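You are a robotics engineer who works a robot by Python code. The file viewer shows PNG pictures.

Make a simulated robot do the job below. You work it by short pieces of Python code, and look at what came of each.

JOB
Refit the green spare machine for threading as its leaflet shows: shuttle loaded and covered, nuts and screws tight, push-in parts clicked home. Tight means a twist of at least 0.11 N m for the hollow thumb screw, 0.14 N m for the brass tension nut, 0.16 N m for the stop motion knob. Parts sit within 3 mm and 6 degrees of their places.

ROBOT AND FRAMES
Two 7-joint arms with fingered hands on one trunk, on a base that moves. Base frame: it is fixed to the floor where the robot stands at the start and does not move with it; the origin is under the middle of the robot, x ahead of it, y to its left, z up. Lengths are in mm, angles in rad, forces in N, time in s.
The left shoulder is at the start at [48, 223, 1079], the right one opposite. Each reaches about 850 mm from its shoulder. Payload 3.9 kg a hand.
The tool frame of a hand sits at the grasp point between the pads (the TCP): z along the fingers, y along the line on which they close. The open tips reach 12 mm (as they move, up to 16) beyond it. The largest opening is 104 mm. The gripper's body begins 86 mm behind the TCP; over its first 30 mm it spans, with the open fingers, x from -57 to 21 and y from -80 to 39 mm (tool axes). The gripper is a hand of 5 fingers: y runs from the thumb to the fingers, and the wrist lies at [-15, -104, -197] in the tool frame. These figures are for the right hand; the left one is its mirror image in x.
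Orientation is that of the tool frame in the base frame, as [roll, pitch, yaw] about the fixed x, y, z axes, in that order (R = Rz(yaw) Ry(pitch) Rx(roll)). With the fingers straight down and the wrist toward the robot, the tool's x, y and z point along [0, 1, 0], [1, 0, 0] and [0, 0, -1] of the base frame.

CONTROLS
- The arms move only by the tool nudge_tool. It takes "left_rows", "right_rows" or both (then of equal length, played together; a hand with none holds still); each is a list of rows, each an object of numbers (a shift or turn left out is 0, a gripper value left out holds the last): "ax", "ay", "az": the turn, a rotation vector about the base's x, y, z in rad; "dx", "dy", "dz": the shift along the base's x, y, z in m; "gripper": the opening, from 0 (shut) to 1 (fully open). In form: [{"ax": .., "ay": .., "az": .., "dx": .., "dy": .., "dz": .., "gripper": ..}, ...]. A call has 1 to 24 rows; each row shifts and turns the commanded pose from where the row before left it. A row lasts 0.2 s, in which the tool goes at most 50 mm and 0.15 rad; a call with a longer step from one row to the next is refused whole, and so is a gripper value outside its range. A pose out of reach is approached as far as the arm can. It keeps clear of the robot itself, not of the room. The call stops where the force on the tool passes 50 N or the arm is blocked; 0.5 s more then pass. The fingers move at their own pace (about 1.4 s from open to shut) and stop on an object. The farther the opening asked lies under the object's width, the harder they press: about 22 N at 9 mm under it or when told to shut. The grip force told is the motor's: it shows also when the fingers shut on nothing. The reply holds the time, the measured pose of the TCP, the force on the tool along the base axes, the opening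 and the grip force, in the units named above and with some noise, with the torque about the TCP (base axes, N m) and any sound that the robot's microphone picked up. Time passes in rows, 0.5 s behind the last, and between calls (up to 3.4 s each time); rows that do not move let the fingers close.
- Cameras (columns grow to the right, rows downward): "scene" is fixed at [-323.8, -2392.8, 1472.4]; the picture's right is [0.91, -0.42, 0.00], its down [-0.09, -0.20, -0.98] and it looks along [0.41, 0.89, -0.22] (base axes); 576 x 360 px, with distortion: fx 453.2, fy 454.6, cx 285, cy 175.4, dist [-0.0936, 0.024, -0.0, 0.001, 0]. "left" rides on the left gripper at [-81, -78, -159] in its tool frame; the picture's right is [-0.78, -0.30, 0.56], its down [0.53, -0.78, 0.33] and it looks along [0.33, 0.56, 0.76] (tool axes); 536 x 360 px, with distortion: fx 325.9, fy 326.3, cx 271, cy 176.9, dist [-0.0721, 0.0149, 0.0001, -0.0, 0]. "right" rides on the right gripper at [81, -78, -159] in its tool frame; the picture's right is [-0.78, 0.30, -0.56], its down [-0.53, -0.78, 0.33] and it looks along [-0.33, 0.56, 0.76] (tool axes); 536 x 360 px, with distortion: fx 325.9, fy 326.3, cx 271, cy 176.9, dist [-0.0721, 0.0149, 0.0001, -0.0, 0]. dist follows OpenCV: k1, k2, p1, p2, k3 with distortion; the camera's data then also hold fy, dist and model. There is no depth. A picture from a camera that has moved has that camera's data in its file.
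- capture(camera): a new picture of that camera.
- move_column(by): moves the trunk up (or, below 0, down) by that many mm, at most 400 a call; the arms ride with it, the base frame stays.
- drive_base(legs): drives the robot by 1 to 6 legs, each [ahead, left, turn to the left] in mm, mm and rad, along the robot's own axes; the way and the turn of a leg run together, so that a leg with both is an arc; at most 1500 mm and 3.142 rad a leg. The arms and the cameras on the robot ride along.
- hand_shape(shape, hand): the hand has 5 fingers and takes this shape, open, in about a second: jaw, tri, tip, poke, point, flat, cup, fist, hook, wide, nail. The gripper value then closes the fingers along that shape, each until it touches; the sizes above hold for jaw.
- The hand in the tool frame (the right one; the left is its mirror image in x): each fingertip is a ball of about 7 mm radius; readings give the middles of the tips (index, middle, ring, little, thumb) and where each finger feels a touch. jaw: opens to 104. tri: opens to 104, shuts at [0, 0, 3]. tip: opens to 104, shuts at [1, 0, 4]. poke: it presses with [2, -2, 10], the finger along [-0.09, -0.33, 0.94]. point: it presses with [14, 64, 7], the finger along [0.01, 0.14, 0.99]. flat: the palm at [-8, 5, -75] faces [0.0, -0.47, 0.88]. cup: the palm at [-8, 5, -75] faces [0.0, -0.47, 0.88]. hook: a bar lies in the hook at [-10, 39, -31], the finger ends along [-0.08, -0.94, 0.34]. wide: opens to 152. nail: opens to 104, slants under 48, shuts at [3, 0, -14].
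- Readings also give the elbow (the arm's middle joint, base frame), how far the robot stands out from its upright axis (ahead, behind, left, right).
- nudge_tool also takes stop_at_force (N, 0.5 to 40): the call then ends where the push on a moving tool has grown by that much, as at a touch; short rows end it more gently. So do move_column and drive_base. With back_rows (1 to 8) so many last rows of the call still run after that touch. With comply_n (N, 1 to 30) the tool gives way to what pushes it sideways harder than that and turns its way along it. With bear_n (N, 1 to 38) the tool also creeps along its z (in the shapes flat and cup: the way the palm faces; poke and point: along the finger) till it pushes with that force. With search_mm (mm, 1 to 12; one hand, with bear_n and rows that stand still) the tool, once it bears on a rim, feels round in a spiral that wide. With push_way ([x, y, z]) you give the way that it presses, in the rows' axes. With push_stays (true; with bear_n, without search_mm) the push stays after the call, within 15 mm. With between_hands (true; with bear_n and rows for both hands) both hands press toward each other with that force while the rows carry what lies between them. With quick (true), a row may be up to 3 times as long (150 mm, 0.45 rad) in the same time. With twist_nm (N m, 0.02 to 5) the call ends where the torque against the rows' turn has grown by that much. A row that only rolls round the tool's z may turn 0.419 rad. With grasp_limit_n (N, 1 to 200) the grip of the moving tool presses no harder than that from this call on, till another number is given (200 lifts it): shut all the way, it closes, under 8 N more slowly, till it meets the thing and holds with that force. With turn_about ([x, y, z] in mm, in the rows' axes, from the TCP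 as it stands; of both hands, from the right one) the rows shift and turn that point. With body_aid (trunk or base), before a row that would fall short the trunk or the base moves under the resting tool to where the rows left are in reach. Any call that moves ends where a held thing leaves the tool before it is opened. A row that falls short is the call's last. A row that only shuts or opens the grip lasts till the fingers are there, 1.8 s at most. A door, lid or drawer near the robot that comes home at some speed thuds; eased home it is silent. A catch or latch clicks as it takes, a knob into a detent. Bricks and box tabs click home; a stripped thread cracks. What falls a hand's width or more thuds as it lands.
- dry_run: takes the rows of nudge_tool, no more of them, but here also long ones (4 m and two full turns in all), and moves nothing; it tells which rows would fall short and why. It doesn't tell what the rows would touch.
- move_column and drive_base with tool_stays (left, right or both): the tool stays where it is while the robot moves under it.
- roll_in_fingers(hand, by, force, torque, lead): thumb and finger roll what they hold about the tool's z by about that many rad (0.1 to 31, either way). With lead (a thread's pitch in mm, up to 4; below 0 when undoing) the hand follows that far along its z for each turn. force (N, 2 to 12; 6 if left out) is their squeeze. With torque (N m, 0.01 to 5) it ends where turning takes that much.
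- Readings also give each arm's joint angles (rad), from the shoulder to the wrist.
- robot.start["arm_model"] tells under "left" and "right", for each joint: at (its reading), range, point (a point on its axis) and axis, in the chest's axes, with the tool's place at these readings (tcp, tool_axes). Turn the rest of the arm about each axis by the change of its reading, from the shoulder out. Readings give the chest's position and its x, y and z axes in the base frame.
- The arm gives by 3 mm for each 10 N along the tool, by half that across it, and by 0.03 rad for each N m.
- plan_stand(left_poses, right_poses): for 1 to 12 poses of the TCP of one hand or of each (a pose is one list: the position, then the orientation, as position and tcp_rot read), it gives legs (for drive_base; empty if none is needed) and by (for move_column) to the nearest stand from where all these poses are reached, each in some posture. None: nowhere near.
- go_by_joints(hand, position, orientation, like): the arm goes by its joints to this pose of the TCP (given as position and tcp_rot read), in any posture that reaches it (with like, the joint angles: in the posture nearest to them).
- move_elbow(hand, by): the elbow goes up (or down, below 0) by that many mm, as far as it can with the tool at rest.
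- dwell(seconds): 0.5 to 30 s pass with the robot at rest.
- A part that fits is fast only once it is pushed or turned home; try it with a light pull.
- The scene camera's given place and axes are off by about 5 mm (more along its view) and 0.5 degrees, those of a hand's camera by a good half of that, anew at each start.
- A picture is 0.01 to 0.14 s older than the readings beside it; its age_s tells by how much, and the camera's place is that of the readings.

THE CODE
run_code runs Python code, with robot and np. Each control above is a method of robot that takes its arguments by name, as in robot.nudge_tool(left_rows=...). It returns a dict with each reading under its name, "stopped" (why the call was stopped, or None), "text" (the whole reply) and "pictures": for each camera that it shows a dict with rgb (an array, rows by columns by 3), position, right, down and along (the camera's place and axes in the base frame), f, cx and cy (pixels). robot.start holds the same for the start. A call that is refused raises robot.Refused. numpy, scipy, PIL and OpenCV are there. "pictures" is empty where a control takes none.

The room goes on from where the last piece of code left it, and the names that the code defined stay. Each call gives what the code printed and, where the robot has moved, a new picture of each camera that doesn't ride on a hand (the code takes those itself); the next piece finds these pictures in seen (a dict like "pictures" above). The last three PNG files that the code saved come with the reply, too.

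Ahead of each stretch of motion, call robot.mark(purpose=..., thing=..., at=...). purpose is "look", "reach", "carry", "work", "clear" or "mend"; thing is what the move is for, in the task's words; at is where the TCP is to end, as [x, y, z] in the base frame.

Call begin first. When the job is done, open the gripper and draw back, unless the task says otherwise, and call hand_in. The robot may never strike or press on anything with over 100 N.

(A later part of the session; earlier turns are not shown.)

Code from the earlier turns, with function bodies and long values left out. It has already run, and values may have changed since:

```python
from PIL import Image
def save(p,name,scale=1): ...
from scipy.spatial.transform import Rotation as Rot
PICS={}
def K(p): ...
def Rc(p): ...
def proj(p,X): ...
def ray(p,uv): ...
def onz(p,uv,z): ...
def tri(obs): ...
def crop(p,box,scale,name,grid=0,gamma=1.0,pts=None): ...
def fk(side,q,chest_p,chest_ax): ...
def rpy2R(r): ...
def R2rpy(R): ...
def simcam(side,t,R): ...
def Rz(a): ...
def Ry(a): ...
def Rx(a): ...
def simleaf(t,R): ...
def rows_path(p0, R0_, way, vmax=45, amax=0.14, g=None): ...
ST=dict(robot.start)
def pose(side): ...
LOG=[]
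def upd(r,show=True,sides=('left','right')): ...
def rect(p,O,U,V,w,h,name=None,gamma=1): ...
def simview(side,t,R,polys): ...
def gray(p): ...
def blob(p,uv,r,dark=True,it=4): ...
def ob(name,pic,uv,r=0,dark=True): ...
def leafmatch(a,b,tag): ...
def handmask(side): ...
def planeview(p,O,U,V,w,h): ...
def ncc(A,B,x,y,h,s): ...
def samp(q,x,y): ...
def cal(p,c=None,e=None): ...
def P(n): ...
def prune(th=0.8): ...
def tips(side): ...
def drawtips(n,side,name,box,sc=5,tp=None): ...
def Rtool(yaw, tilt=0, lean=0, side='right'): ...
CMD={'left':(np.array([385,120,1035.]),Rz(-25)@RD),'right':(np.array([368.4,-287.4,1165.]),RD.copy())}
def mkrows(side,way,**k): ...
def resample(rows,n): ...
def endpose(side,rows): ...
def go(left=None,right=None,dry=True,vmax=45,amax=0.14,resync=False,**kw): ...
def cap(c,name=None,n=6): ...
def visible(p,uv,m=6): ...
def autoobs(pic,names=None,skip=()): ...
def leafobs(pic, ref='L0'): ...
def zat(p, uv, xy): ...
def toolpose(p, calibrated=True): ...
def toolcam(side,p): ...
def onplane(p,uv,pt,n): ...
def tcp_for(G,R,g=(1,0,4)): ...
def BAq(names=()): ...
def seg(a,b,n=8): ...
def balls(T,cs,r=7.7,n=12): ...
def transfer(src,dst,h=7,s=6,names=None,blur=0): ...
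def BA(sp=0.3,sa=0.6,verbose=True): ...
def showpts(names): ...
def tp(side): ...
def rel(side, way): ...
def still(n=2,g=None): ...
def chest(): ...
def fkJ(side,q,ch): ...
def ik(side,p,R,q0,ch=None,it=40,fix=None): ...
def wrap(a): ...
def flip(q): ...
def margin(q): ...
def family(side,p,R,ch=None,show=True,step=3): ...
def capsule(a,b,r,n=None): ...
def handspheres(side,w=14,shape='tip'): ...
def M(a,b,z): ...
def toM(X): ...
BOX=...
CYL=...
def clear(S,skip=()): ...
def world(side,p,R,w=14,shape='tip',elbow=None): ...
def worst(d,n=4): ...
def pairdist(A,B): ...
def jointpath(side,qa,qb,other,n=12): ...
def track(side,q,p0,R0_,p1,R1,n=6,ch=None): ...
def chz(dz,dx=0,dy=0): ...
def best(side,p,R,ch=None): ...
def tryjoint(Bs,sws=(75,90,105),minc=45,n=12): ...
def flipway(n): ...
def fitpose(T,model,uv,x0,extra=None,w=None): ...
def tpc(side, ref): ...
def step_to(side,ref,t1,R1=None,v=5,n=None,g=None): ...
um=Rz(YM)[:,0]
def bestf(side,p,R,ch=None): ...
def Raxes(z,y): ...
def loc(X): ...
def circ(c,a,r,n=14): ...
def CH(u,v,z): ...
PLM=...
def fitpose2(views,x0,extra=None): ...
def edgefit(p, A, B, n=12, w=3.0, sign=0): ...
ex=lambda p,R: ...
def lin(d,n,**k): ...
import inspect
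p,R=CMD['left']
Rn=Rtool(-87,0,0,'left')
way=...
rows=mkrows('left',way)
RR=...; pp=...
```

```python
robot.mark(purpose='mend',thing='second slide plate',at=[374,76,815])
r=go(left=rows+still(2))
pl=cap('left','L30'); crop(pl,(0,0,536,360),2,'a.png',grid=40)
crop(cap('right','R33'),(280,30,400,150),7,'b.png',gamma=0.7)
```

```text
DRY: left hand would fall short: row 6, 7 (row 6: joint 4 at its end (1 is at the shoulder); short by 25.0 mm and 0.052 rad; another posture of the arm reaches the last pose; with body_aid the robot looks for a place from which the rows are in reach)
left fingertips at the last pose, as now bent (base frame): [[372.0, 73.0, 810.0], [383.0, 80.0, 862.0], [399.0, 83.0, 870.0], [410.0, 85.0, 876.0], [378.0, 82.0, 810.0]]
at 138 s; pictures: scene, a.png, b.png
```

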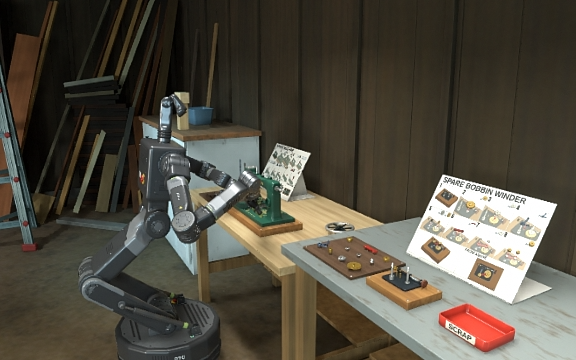

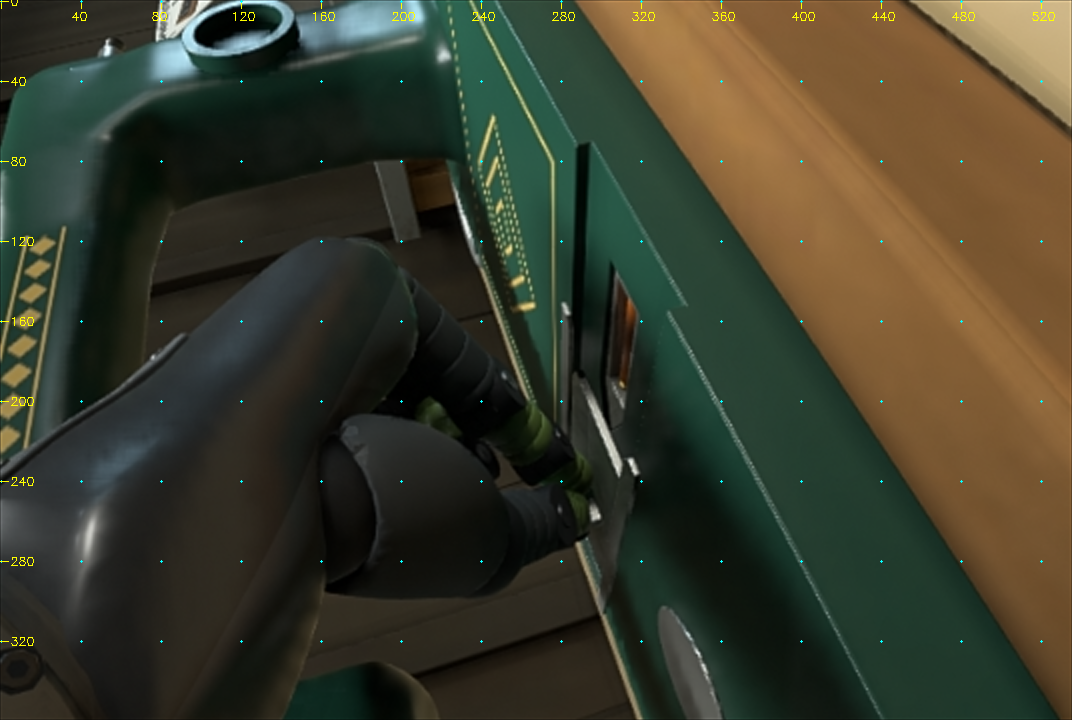

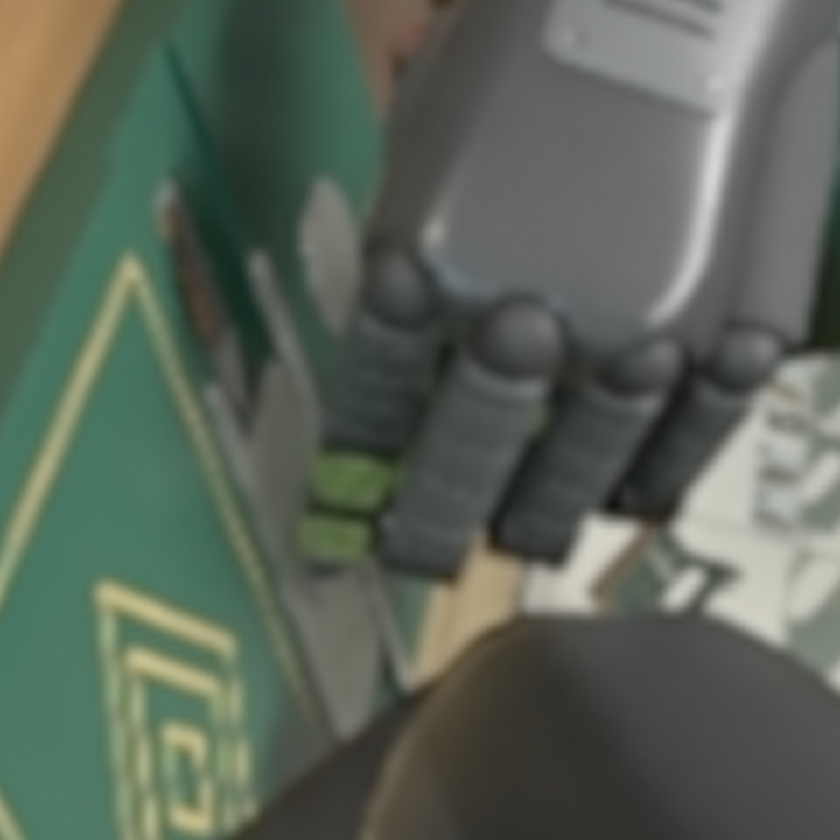

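```python
def chk(side,rows,w=0,shape='tip',skip=(),n=3,p0=None):
    pp,RR=(CMD[side] if p0 is None else p0); pp=pp.copy(); RR=RR.copy(); m={}
    for i,rw in enumerate(rows):
        pp=pp+np.array([rw.get('dx',0),rw.get('dy',0),rw.get('dz',0)])*1000; RR=Rot.from_rotvec([rw.get('ax',0),rw.get('ay',0),rw.get('az',0)]).as_matrix()@RR
        d=clear(world(side,pp,RR,w,shape),skip)
        for k,v in d.items():
            if v<m.get(k,(1e9,0))[0]: m[k]=(round(v),i+1)
    print(len(rows),'rows; least clearance',sorted(m.items(),key=lambda x:x[1][0])[:n+2])
    d=robot.dry_run(**{side+'_rows':rows[:24]}); print(d['text'].split('\n')[0][:400])
    return 'every row is in reach' in d['text']
p,R=CMD['left']
way=[(p+[-3,0,8],R,None,12),(p-um*60+[0,0,18],Rtool(-87,45,0,'left'),None,35),(np.array([380,-320,850.]),Rtool(-87,25,0,'left')),(np.array([375,-230,865.]),Rtool(-87,10,0,'left')),(np.array([372,-100,875.]),Rn),(np.array([372,60,845.]),Rn),(np.array([374,76,815.]),Rn,None,25)]
rows=mkrows('left',way)
if chk('left',rows):
    robot.mark(purpose='mend',thing='second slide plate',at=[374,76,815])
    r=go(left=rows+still(2))
    pl=cap('left','L30'); crop(pl,(0,0,536,360),2,'a.png',grid=40)
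    crop(cap('right','R33'),(280,30,400,150),7,'b.png',gamma=0.7)
```

```text
18 rows; least clearance [('bed', (6, 1)), ('arm', (10, 1)), ('head', (12, 1)), ('wood', (22, 1)), ('table', (32, 18))]
every row is in reach
t 144.8 stopped: None
  left [374.6, 76.0, 814.3] [-3.14, 0.003, 0.054] F [-0.2, -0.4, 0.9] T [0.02, 0.0, 0.02] w 0.0 gf 12.3
   tips [-2.2, 2.4, 4.1] [3.9, -6.6, 3.6] elbow [93.9, 257.4, 1056.6] q [1.014, 1.468, -1.04, 1.798, 2.103, -1.241, -1.346] err [ 0.6 -0.  -0.7]
   > left_mean force: [-0.11, 0.15, -0.1]
   > right_mean force: [0.12, 0.23, 0.09]
at 147 s; pictures: scene, a.png, b.png
```

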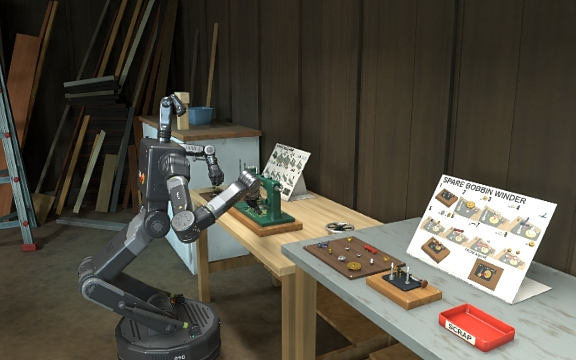

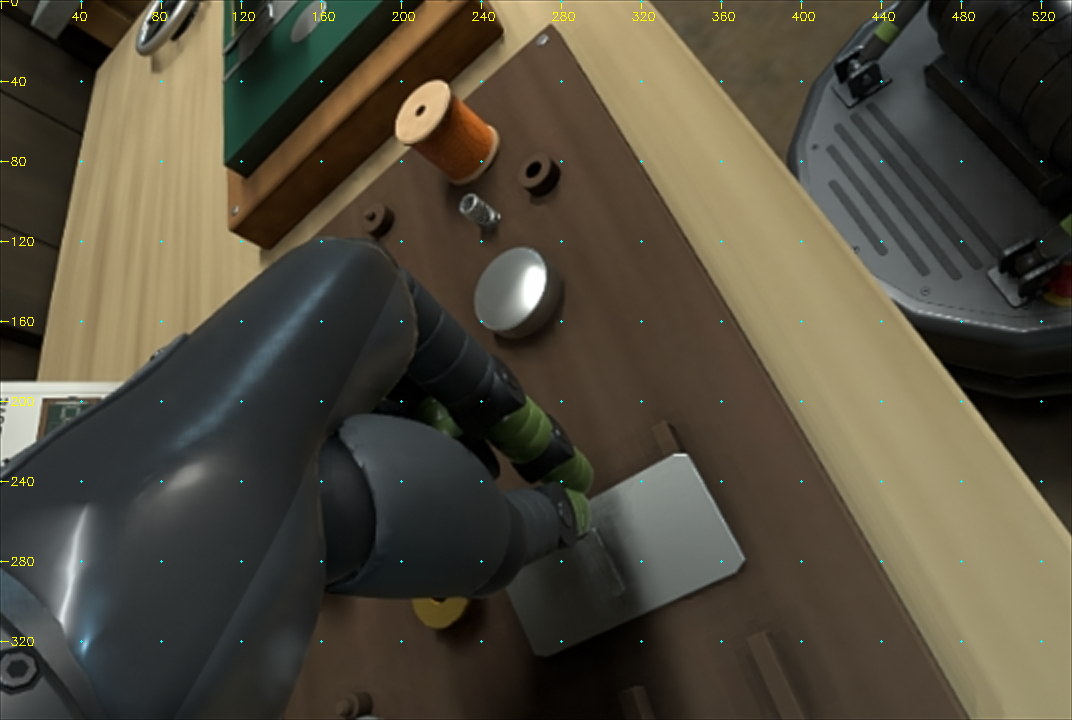

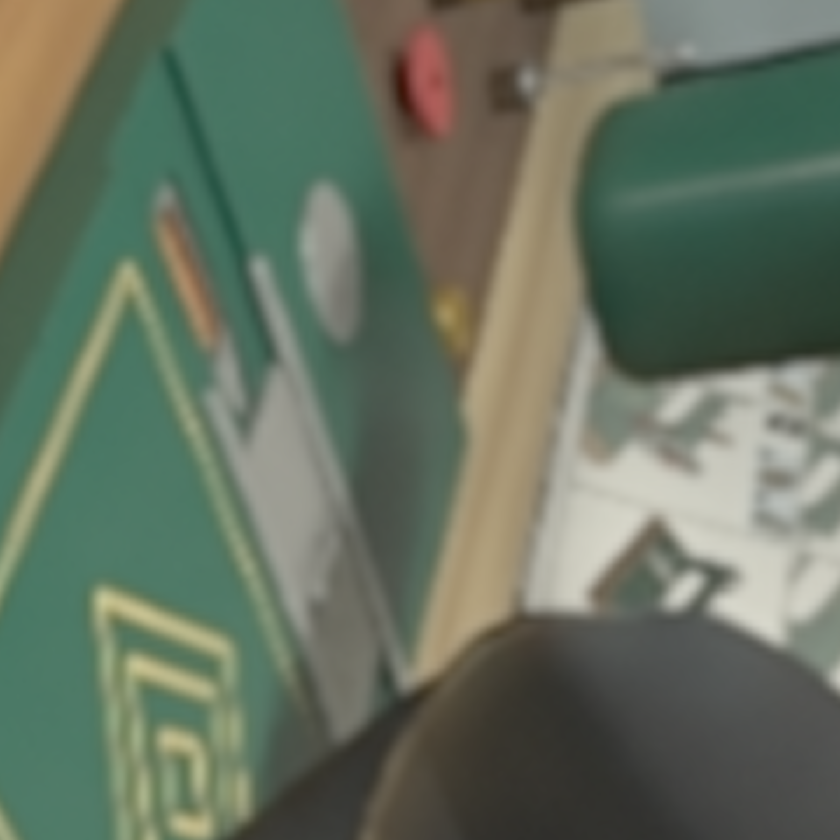

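```python
T=P('L30'); crop(T,(240,195,410,360),6,'a.png',grid=10,gamma=0.7)
print(toolpose(PICS['L30']))
for uv in [(326,214),(333,210),(374,317),(383,315),(311,346),(320,343)]:
    print(uv,onz(T,uv,779))
```

```text
(array([375.95,  75.38, 813.23]), array([[ 1.  ,  0.05, -0.  ],
       [ 0.05, -1.  ,  0.  ],
       [-0.  , -0.  , -1.  ]]))
(326, 214) [[355.15  58.1  779.  ]]
(333, 210) [[349.67  57.94 779.  ]]
(374, 317) [[351.12 126.47 779.  ]]
(383, 315) [[345.94 127.15 779.  ]]
(311, 346) [[394.11 129.38 779.  ]]
(320, 343) [[387.78 129.48 779.  ]]
at 147 s; pictures: a.png
```

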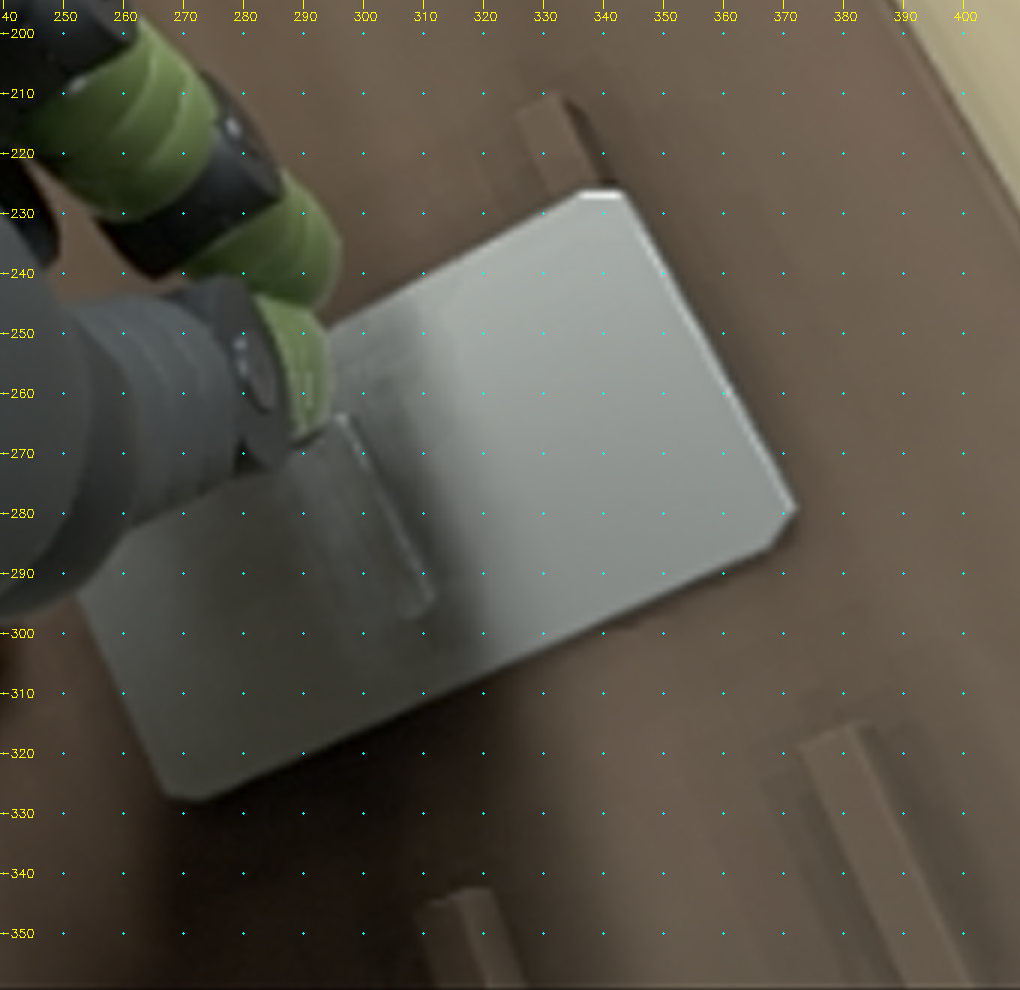

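```python
uvs={'a':(342.6,227.3),'a2':(336.2,227.2),'b':(371.2,279.2),'b2':(367.3,285.4),'d2':(272.8,328),'d':(266.7,326.8)}
t,Rp,res=fitpose(T,[PLM[k] for k in uvs],list(uvs.values()),(np.array([384.6,89.4,779]),Rx(-17)))
print(t,Rot.from_matrix(Rp).as_euler('xyz',degrees=True),res.round(1))
def ex(t,R):
    lo=[(t+R@np.array([s*35.7,19.75,-2.5]))[2]-771 for s in(-1,1)]
    return np.array(lo)/0.5
t,Rp,res=fitpose(T,[PLM[k] for k in uvs],list(uvs.values()),(np.array([384.6,89.4,779]),Rx(-17)),extra=ex)
print(t,Rot.from_matrix(Rp).as_euler('xyz',degrees=True),res.round(1))
for k in PLM: print(k,t+Rp@np.array(PLM[k]))
```

```text
[387.15  90.12 775.54] [-17.22  -1.94   2.15] [ 1.4 -0.4 -1.2  0.3  0.7  0.1 -1.  -0.   0.4 -0.5 -0.2  0.6]
[386.05  90.7  778.12] [-15.25   0.06   1.6 ] [ 1.2 -2.3 -1.4 -1.6  1.   1.2 -0.9  1.4 -0.   0.1 -0.4  0.9 -0.9 -1. ]
a [346.55  72.57 782.81]
a2 [350.9   70.66 783.35]
b [345.59 106.61 773.52]
b2 [349.83 108.76 772.96]
d2 [421.2  110.74 772.89]
d [425.56 108.84 773.44]
c [426.51  74.8  782.72]
c2 [422.27  72.65 783.28]
at 147 s; pictures: none, as the robot has not moved
```

```python
robot.mark(purpose='mend',thing='second slide plate',at=[370,63,793])
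r=go(left=lin([-5,3.1,-10],1)+lin([0,0,-6],2))
r=go(left=still(4)+lin([0.5,-16,0],6),bear_n=2.5)
T=cal(cap('left','L31')); crop(T,(240,195,410,360),6,'a.png',grid=10,gamma=0.7); print(toolpose(PICS['L31'])[0])
```

```text
t 147.9 stopped: None
  left [369.2, 78.5, 797.8] [-3.14, 0.003, 0.052] F [0.1, -1.0, -0.8] T [0.01, 0.02, -0.03] w 0.0 gf 12.2
   tips [-1.9, 3.3, 4.1] [3.6, -4.8, 3.2] elbow [92.3, 254.4, 1054.5] q [0.977, 1.477, -1.059, 1.798, 2.107, -1.199, -1.384] err [ 0.2 -0.6 -1.2]
t 150.5 stopped: None
  left [368.8, 62.2, 790.7] [-3.138, 0.003, 0.054] F [-0.1, 0.5, 0.0] T [-0.02, 0.01, 0.01] w 0.0 gf 12.7
   tips [-3.5, -1.2, 3.4] [6.0, -1.9, 2.4] elbow [99.7, 257.6, 1049.4] q [0.969, 1.454, -1.063, 1.831, 2.073, -1.166, -1.34] err [0. 0. 0.]
[370.23  61.59 790.05]
at 151 s; pictures: scene, a.png
```

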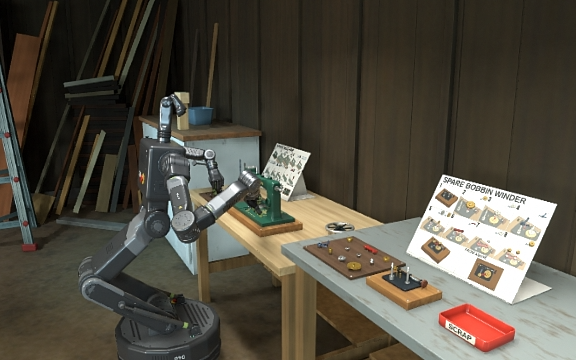

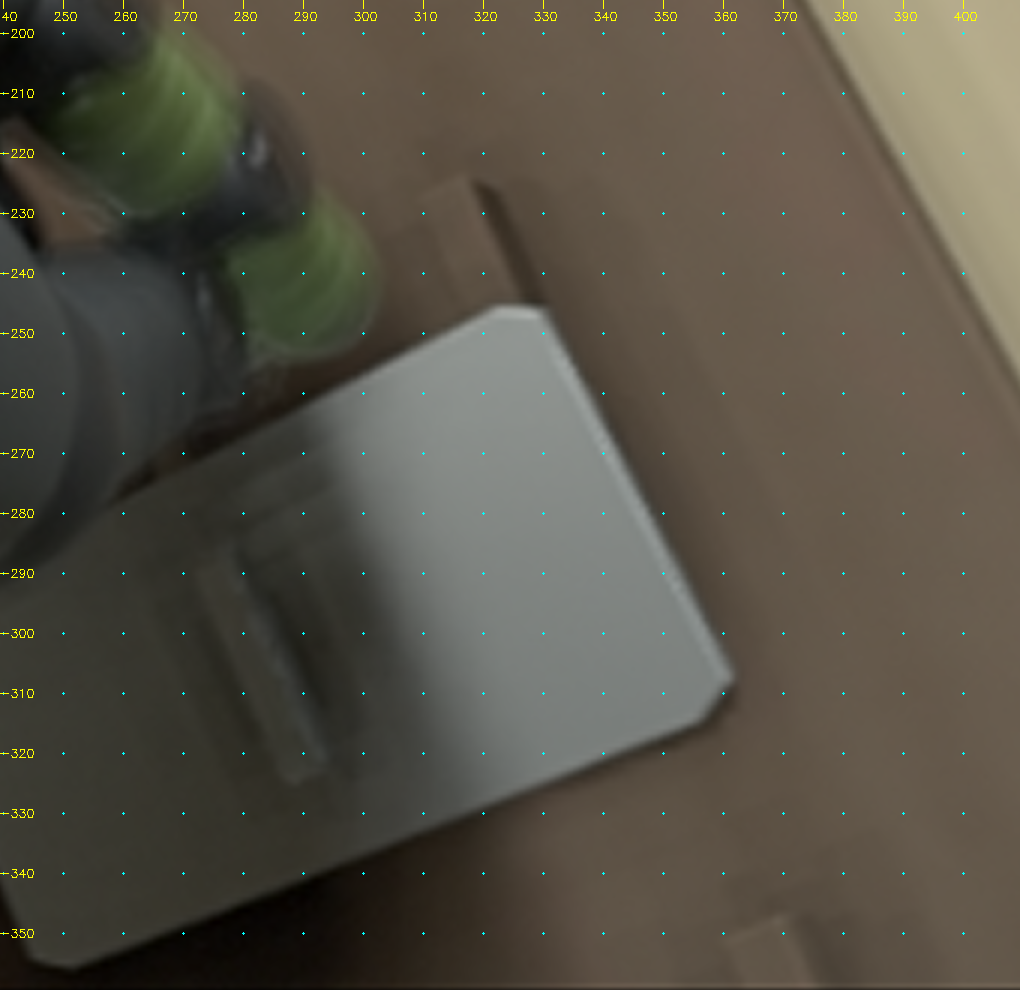

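```python
T=cal(cap('left','L32')); crop(T,(220,195,390,360),6,'a.png',grid=10,gamma=0.7); print(toolpose(PICS['L32'])[0]); print(ST['left_fingertips'])
uvs={'a':(329.2,247.3),'a2':(322,246.5),'b':(360.3,307.5),'b2':(356.3,314.4),'d2':(252,355.7),'d':(244.5,354)}
for e in(None,ex):
    t,Rp,res=fitpose(T,[PLM[k] for k in uvs],list(uvs.values()),(np.array([384.6,89.4,779]),Rx(-17)),extra=e)
    print(t,Rot.from_matrix(Rp).as_euler('xyz',degrees=True),res.round(1))
print(LOG[-1])
```

```text
[370.13  61.57 790.06]
[[-3.5, -1.2, 3.4], [9.3, -3.5, -48.9], [25.9, -7.1, -58.1], [35.2, -8.4, -64.2], [6.0, -1.9, 2.4]]
[386.13  91.32 775.99] [-18.36  -1.47   1.11] [ 1.5 -0.8 -1.4  0.9  1.5  0.2 -1.7 -0.3 -0.8 -0.5  0.9  0.6]
[384.8   91.83 778.83] [-18.27  -0.05   0.66] [ 0.8 -2.8 -2.4 -1.1  2.5  1.7 -0.9  1.4 -1.3 -0.2  0.4  0.6 -1.5 -1.4]
clock: 150.5
left_position: [368.8, 62.2, 790.7]
left_tcp_rot: [-3.138, 0.003, 0.054]
left_wrist_force: [-0.1, 0.5, 0.0]
left_ft_torque: [-0.02, 0.01, 0.01]
left_grip_width: 0.0
left_gripper_force: 12.7
left_shape: tip
left_fingertips: [[-3.5, -1.2, 3.4], [9.3, -3.5, -48.9], [25.9, -7.1, -58.1], [35.2, -8.4, -64.2], [6.0, -1.9, 2.4]]
left_joint angles: [0.969, 1.454, -1.063, 1.831, 2.073, -1.166, -1.34]
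left_elbow: [99.7, 257.6, 1049.4]
right_position: [363.5, -654.1, 876.7]
right_tcp_rot: [3.139, 0.527, -3.098]
right_wrist_force: [-0.4, 0.0, 0.4]
right_ft_torque: [-0.01, 0.03, -0.04]
right_grip_width: 20.6
right_gripper_force: 0.0
right_shape: tip
right_fingertips: [[-0.2, 16.7, 4.4], [-8.5, -4.3, -46.8], [-25.5, -7.1, -56.4], [-37.0, -7.0, -62.4], [-0.1, -18.2, 3.0]]
right_joint angles: [-0.134, 0.991, 0.621, 2.115, -1.37, 1.492, 1.662]
right_elbow: [17.3, -791.4, 914.7]
left joints allow a turn about the tool's z of: [2.269, -0.873]
trunk travel left (down, up): [-200.0, 191.0]
robot x, y, heading: [1.2, -285.7, -0.007]
stands out: [433.0, 415.0, 610.0, 573.0]
chest position: [7.2, -289.5, 1082.9]
chest axes: [[0.9915, -0.0031, -0.1304], [0.0031, 1.0, -0.0001], [0.1304, -0.0003, 0.9915]]
at 154 s; pictures: a.png
```

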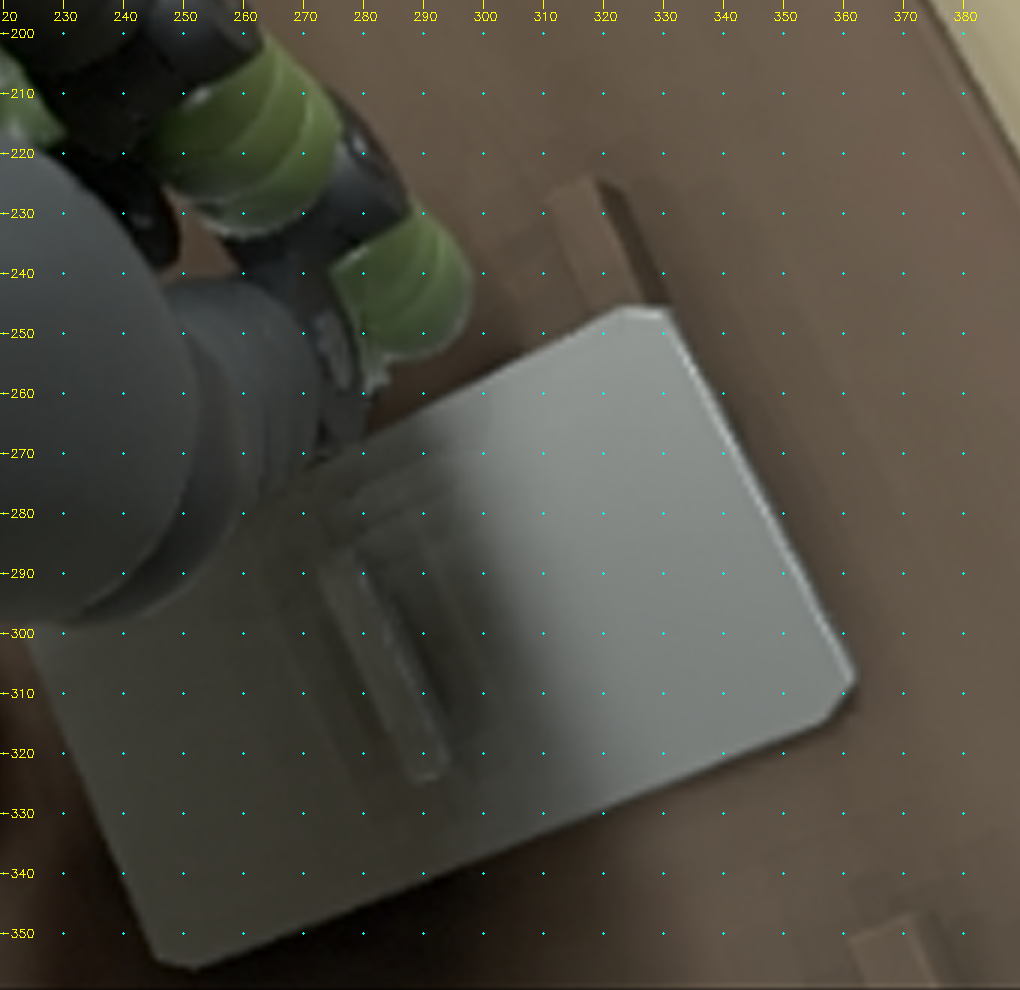

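```python
print([(k,PICS[k]['ST'].get('left_shape'),PICS[k]['ST'].get('left_grip_width'),PICS[k]['tcp'].round(0).tolist(),PICS[k]['tips'][[0,4]].tolist()) for k in PICS if k.startswith('L') and 'ST' in PICS[k] and 'tips' in PICS[k]][-20:])
ims=[crop(PICS[k],(200,150,400,350),3,None,gamma=0.6) for k in ('L17','L18','L19','L20','L21','L22')]
Image.fromarray(np.vstack([np.hstack(ims[:3]),np.hstack(ims[3:])])).save('a.png')
```

```text
[('L13', 'nail', 47.0, [367.0, 139.0, 802.0], [[-1.5, 30.8, -12.8], [-1.1, -30.0, -15.7]]), ('L14', 'nail', 45.7, [370.0, 141.0, 769.0], [[-1.4, 30.6, -13.6], [-1.1, -30.0, -15.7]]), ('L15', 'nail', 33.7, [371.0, 140.0, 770.0], [[-2.2, 22.8, -13.8], [-1.8, -26.2, -14.7]]), ('L16', 'nail', 32.9, [368.0, 140.0, 773.0], [[-1.6, 23.2, -12.3], [-1.8, -26.2, -14.7]]), ('L17', 'nail', 31.8, [369.0, 141.0, 786.0], [[-1.6, 23.2, -12.3], [-1.8, -26.3, -14.5]]), ('L18', 'nail', 31.8, [369.0, 141.0, 786.0], [[-1.6, 23.2, -12.3], [-1.8, -26.3, -14.5]]), ('L19', 'nail', 31.7, [388.0, -362.0, 830.0], [[-1.6, 23.2, -12.3], [-1.8, -26.3, -14.5]]), ('L20', 'nail', 31.7, [396.0, -360.0, 813.0], [[-1.6, 23.2, -12.3], [-1.9, -25.7, -14.9]]), ('L21', 'nail', 32.0, [394.0, -359.0, 807.0], [[-1.6, 23.2, -12.3], [-1.6, -24.4, -13.8]]), ('L22', 'nail', 46.1, [397.0, -360.0, 821.0], [[-1.1, 29.9, -13.8], [-1.4, -31.3, -13.5]]), ('L23', 'tip', 2.5, [404.0, -358.0, 828.0], [[-1.9, 4.6, 3.0], [0.1, -8.1, 1.7]]), ('L24', 'tip', 0.0, [432.0, -359.0, 822.0], [[-2.6, 2.8, 3.8], [0.9, -6.6, 4.0]]), ('L25', 'tip', 0.0, [439.0, -358.0, 823.0], [[-3.2, 1.8, 4.1], [3.6, -4.2, 2.9]]), ('L26', 'tip', 0.0, [406.0, -361.0, 822.0], [[-1.8, 3.1, 3.2], [2.7, -5.2, 2.1]]), ('L27', 'tip', 0.0, [467.0, -356.0, 822.0], [[-1.8, 3.1, 3.2], [3.8, -5.8, 3.7]]), ('L28', 'tip', 0.0, [467.0, -356.0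, 822.0], [[-1.8, 3.1, 3.2], [3.8, -5.8, 3.7]]), ('L29', 'tip', 0.0, [484.0, -355.0, 821.0], [[-2.2, 2.4, 4.1], [3.9, -6.6, 3.6]]), ('L30', 'tip', 0.0, [375.0, 76.0, 814.0], [[-2.2, 2.4, 4.1], [3.9, -6.6, 3.6]]), ('L31', 'tip', 0.0, [369.0, 62.0, 791.0], [[-3.5, -1.2, 3.4], [6.0, -1.9, 2.4]]), ('L32', 'tip', 0.0, [369.0, 62.0, 791.0], [[-3.5, -1.2, 3.4], [6.0, -1.9, 2.4]])]
at 154 s; pictures: a.png
```

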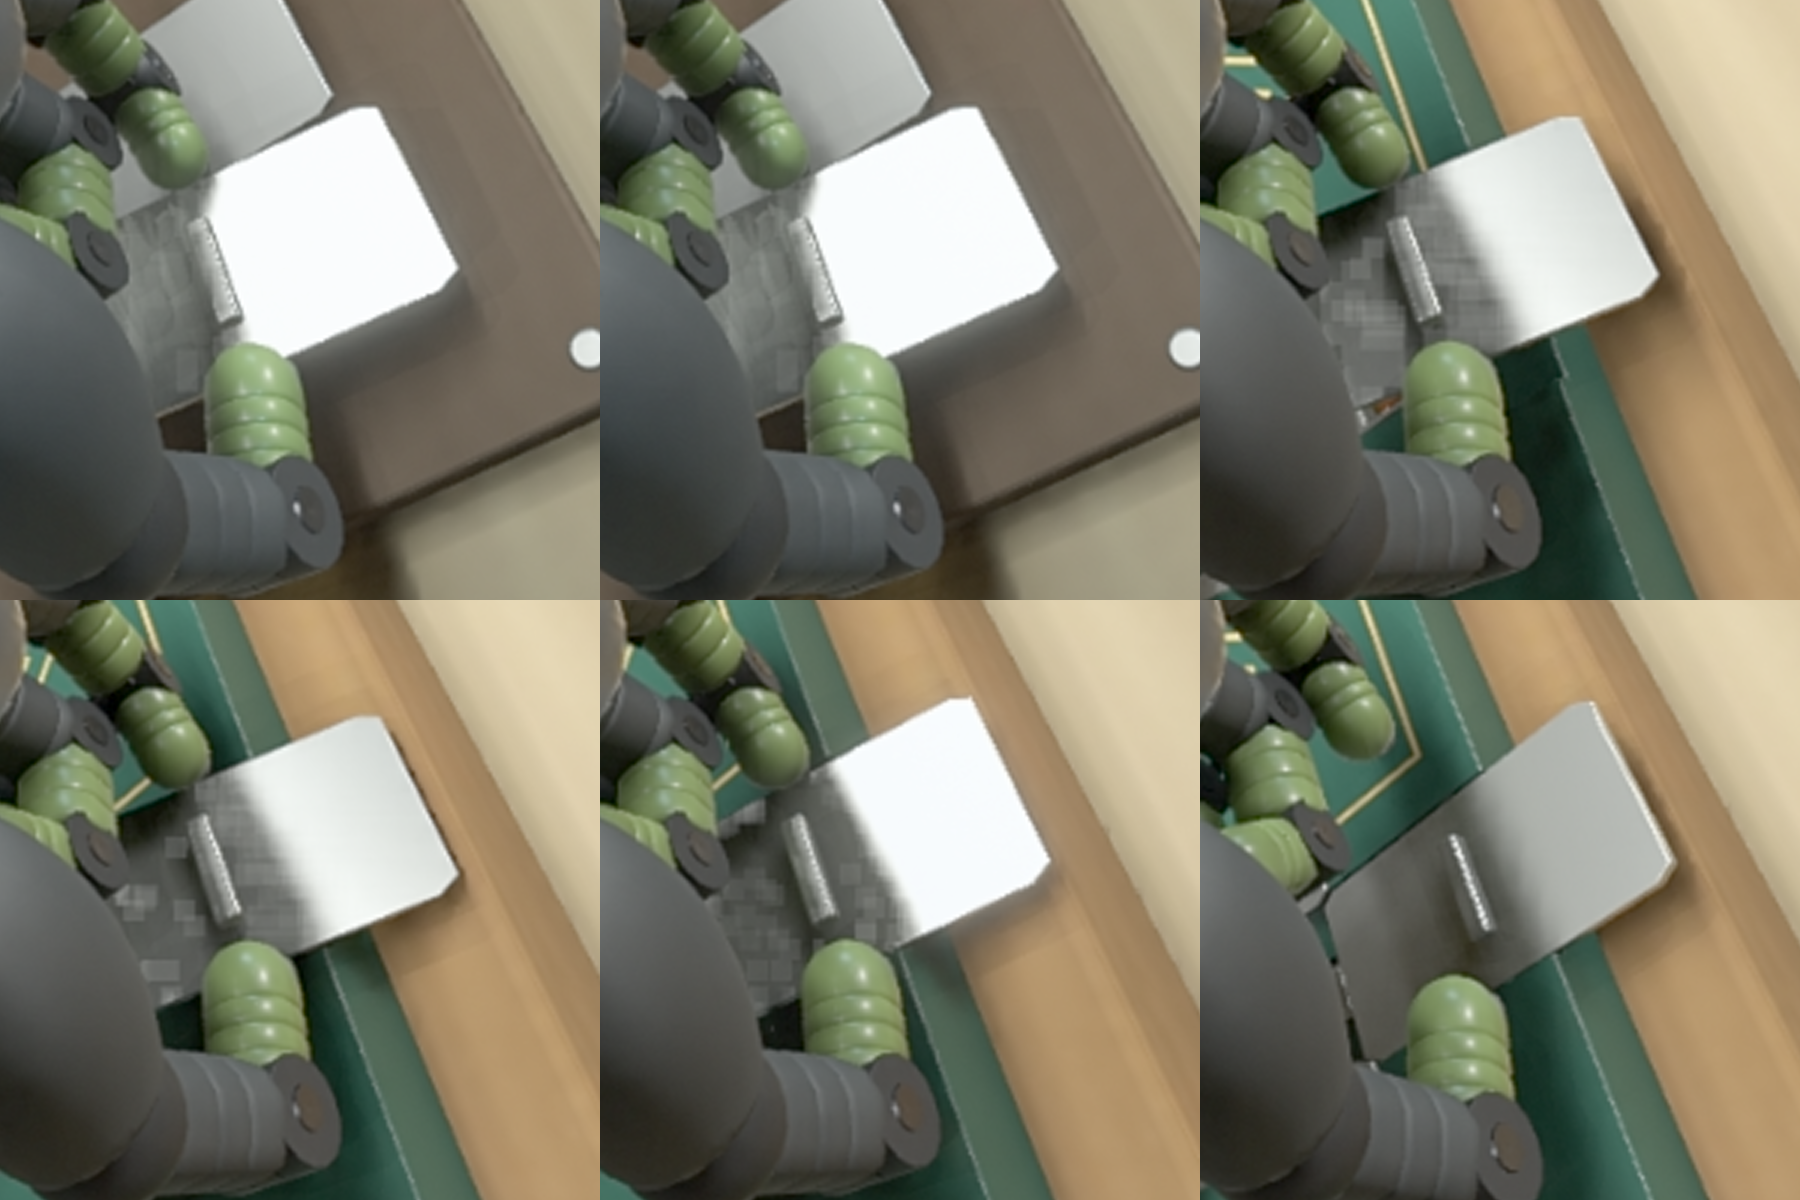

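```python
robot.mark(purpose='mend',thing='second slide plate',at=[383,111,794])
r=go(left=lin([0,0,10],1)+lin([14,48.8,-2],2)+lin([0,0,-4],1)+still(2),grasp_limit_n=5)
T=cal(cap('left','L33')); tt,RR=toolpose(PICS['L33']); print(tt)
tips=np.array(ST['left_fingertips'])[[0,4]]@RR.T+tt; print(tips)
pm=t+np.array([PLM[k] for k in PLM])@Rp.T
crop(T,(240,170,410,335),6,'a.png',grid=10,gamma=0.7,pts=np.vstack([proj(T,pm),balls(T,tips)]))
```

```text
t 155.1 stopped: None
  left [385.1, 109.1, 796.5] [-3.14, 0.003, 0.052] F [-0.4, 0.4, 0.1] T [-0.03, -0.02, -0.01] w 0.0 gf 5.2
   tips [-3.2, -2.5, 2.2] [7.0, -1.4, 0.9] elbow [99.3, 254.8, 1049.6] q [0.974, 1.443, -1.03, 1.658, 2.122, -1.281, -1.47] err [ 2.3 -1.9  1.8]
   > left_mean force: [-0.01, 0.48, 0.0]
   > right_mean force: [0.38, -0.19, -0.01]
[385.63 109.77 795.7 ]
[[382.3  112.1  793.51]
 [392.55 111.55 794.8 ]]
at 156 s; pictures: scene, a.png
```

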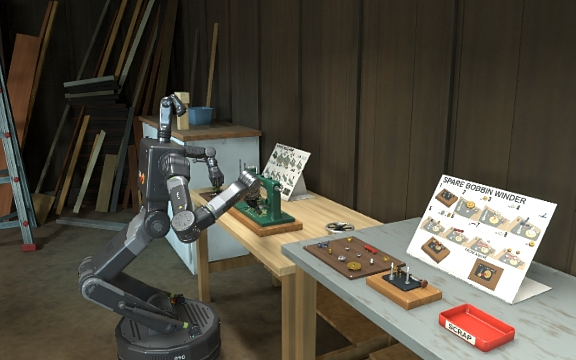

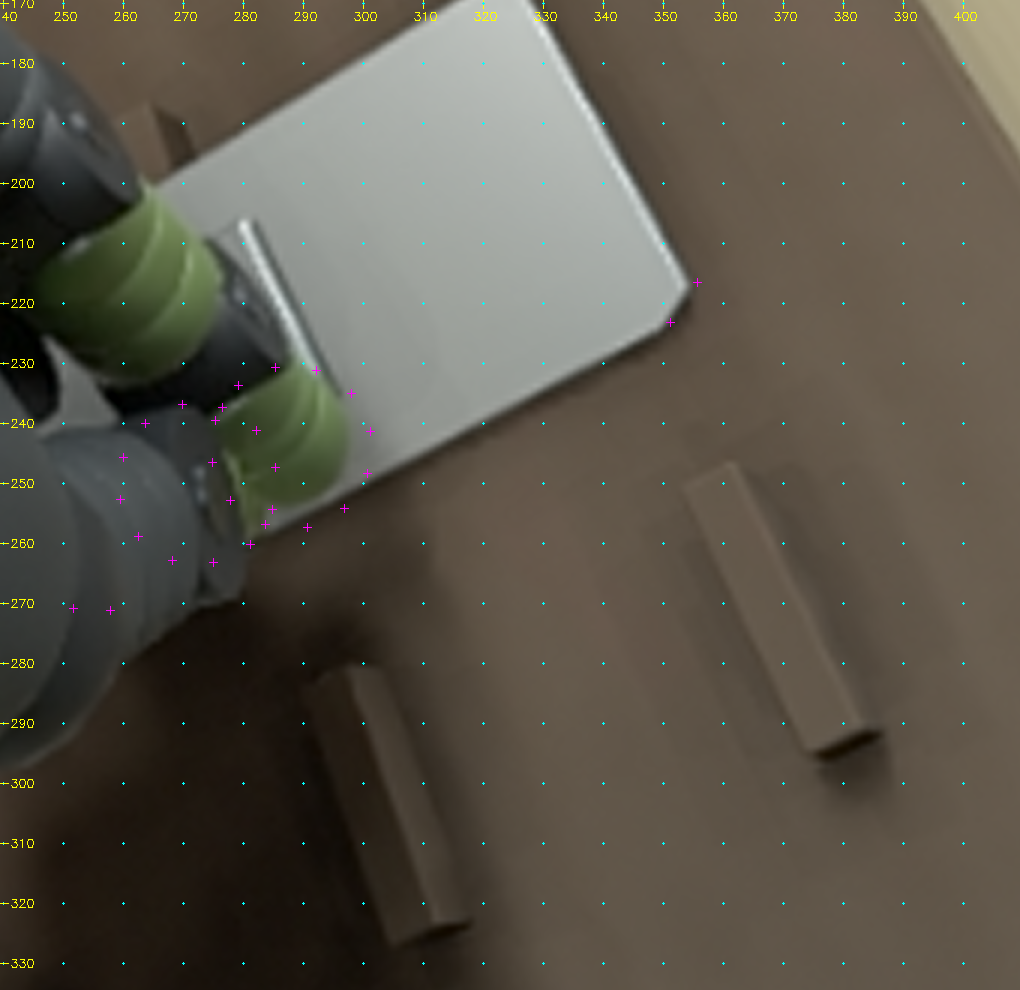

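```python
rows=lin([0,1,-11.6],3)+lin([0,-11.5,0.3],6)+lin([0,-4.3,8],4)+lin([0,-6,8],2)+lin([0,-8,14],1)+still(2)
r=go(left=rows,stop_at_force=8)
T=cal(cap('left','L34')); tt,RR=toolpose(PICS['L34']); print(tt)
crop(T,(240,180,410,345),6,'a.png',grid=10,gamma=0.7)
```

```text
t 162.0 stopped: None
  left [384.2, 81.5, 812.6] [-3.14, 0.003, 0.052] F [0.2, -1.0, 0.6] T [0.02, 0.0, 0.0] w 0.0 gf 4.8
   tips [-1.7, -0.2, 3.6] [4.9, -3.1, 2.7] elbow [103.0, 256.0, 1047.0] q [0.991, 1.436, -1.002, 1.752, 2.091, -1.269, -1.354] err [ 1.4 -0.7 -0.8]
   > left_mean force: [-0.47, 0.12, -0.57]
   > right_mean force: [0.0, 0.45, -0.05]
[383.43  78.86 811.26]
at 163 s; pictures: scene, a.png
```

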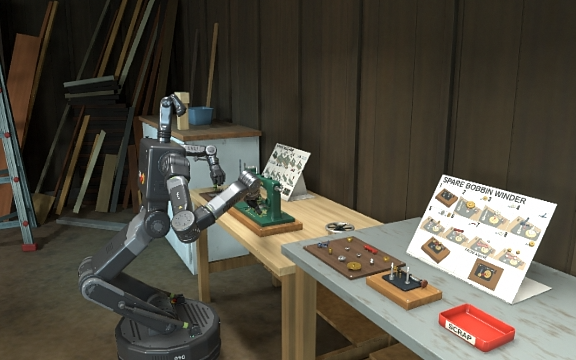

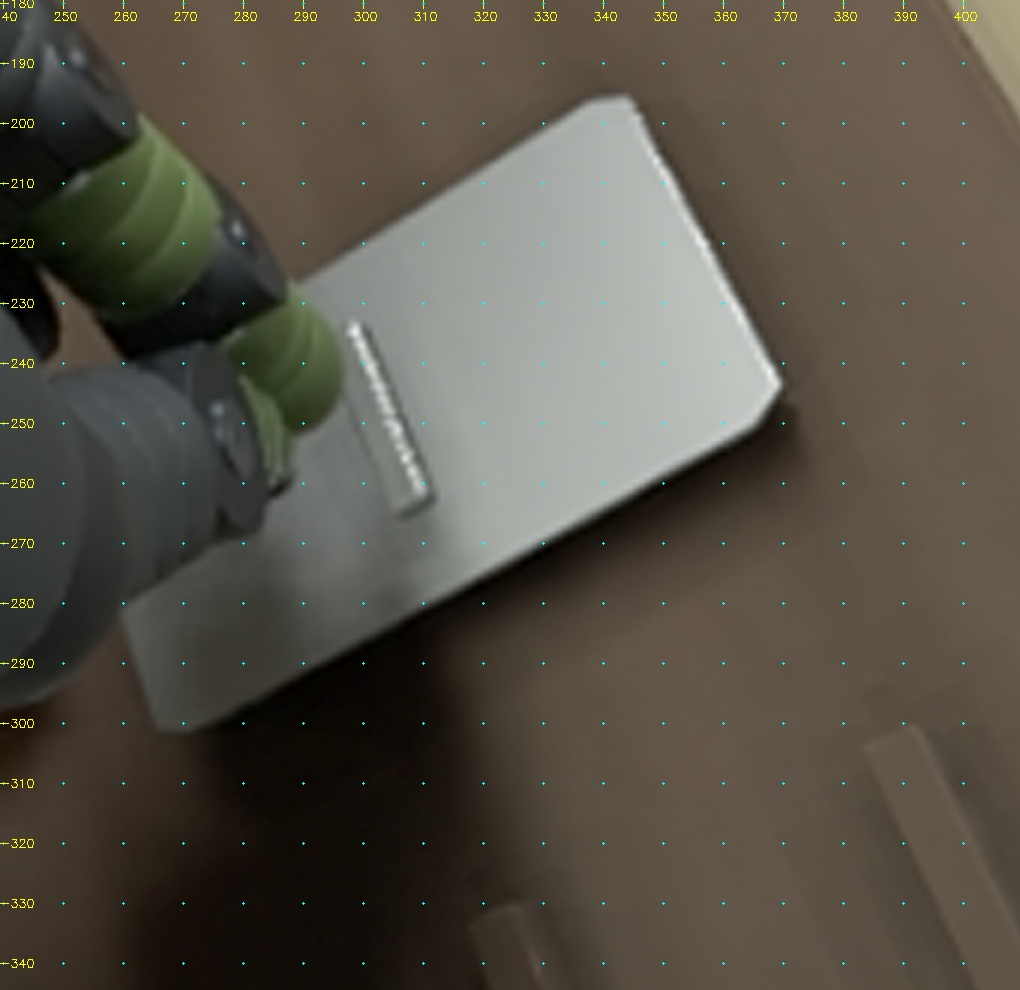

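```python
uvs={'a':(343.5,196),'a2':(338,196.2),'b':(369,243.6),'b2':(365,250.6),'d2':(272,301.7),'d':(265.8,301)}
def lev(t,R): return np.array([(t[2]-781.4)/0.5,R[2,0]/0.005,R[2,1]/0.005])
for e in(None,lev):
    t,Rp,res=fitpose(T,[PLM[k] for k in uvs],list(uvs.values()),(np.array([384.6,79.4,781]),np.eye(3)),extra=e)
    print(t,Rot.from_matrix(Rp).as_euler('xyz',degrees=True),res.round(1))
ims=[crop(PICS[k],(230,160,380,310),6,None,gamma=0.6,grid=10) for k in ('L14','L15')]
Image.fromarray(np.hstack(ims)).save('a.png')
for k in('L13','L14','L15','L16','L17'): print(k,toolpose(PICS[k])[0],Rot.from_matrix(toolpose(PICS[k])[1]).as_euler('xyz',degrees=True))
```

```text
[384.45  77.85 779.73] [1.41 1.17 3.75] [ 1.7 -0.9 -1.7  1.   0.8  0.3 -0.9 -0.4 -0.5 -0.4  0.5  0.4]
[384.33  77.95 780.4 ] [0.05 0.29 3.83] [ 1.3 -1.5 -2.3  0.4  2.   0.5  0.3 -0.2 -1.4 -0.1 -0.7  0.7 -2.  -1.   0.2]
L13 [366.39 138.78 800.99] [-179.54   -0.06    2.87]
L14 [368.38 140.45 768.74] [178.02   0.11   3.45]
L15 [371.02 141.27 770.01] [178.11  -0.05   3.48]
L16 [369.7  138.89 773.58] [178.09   0.08   3.48]
L17 [369.21 140.93 785.53] [178.06   0.     3.42]
at 163 s; pictures: a.png
```

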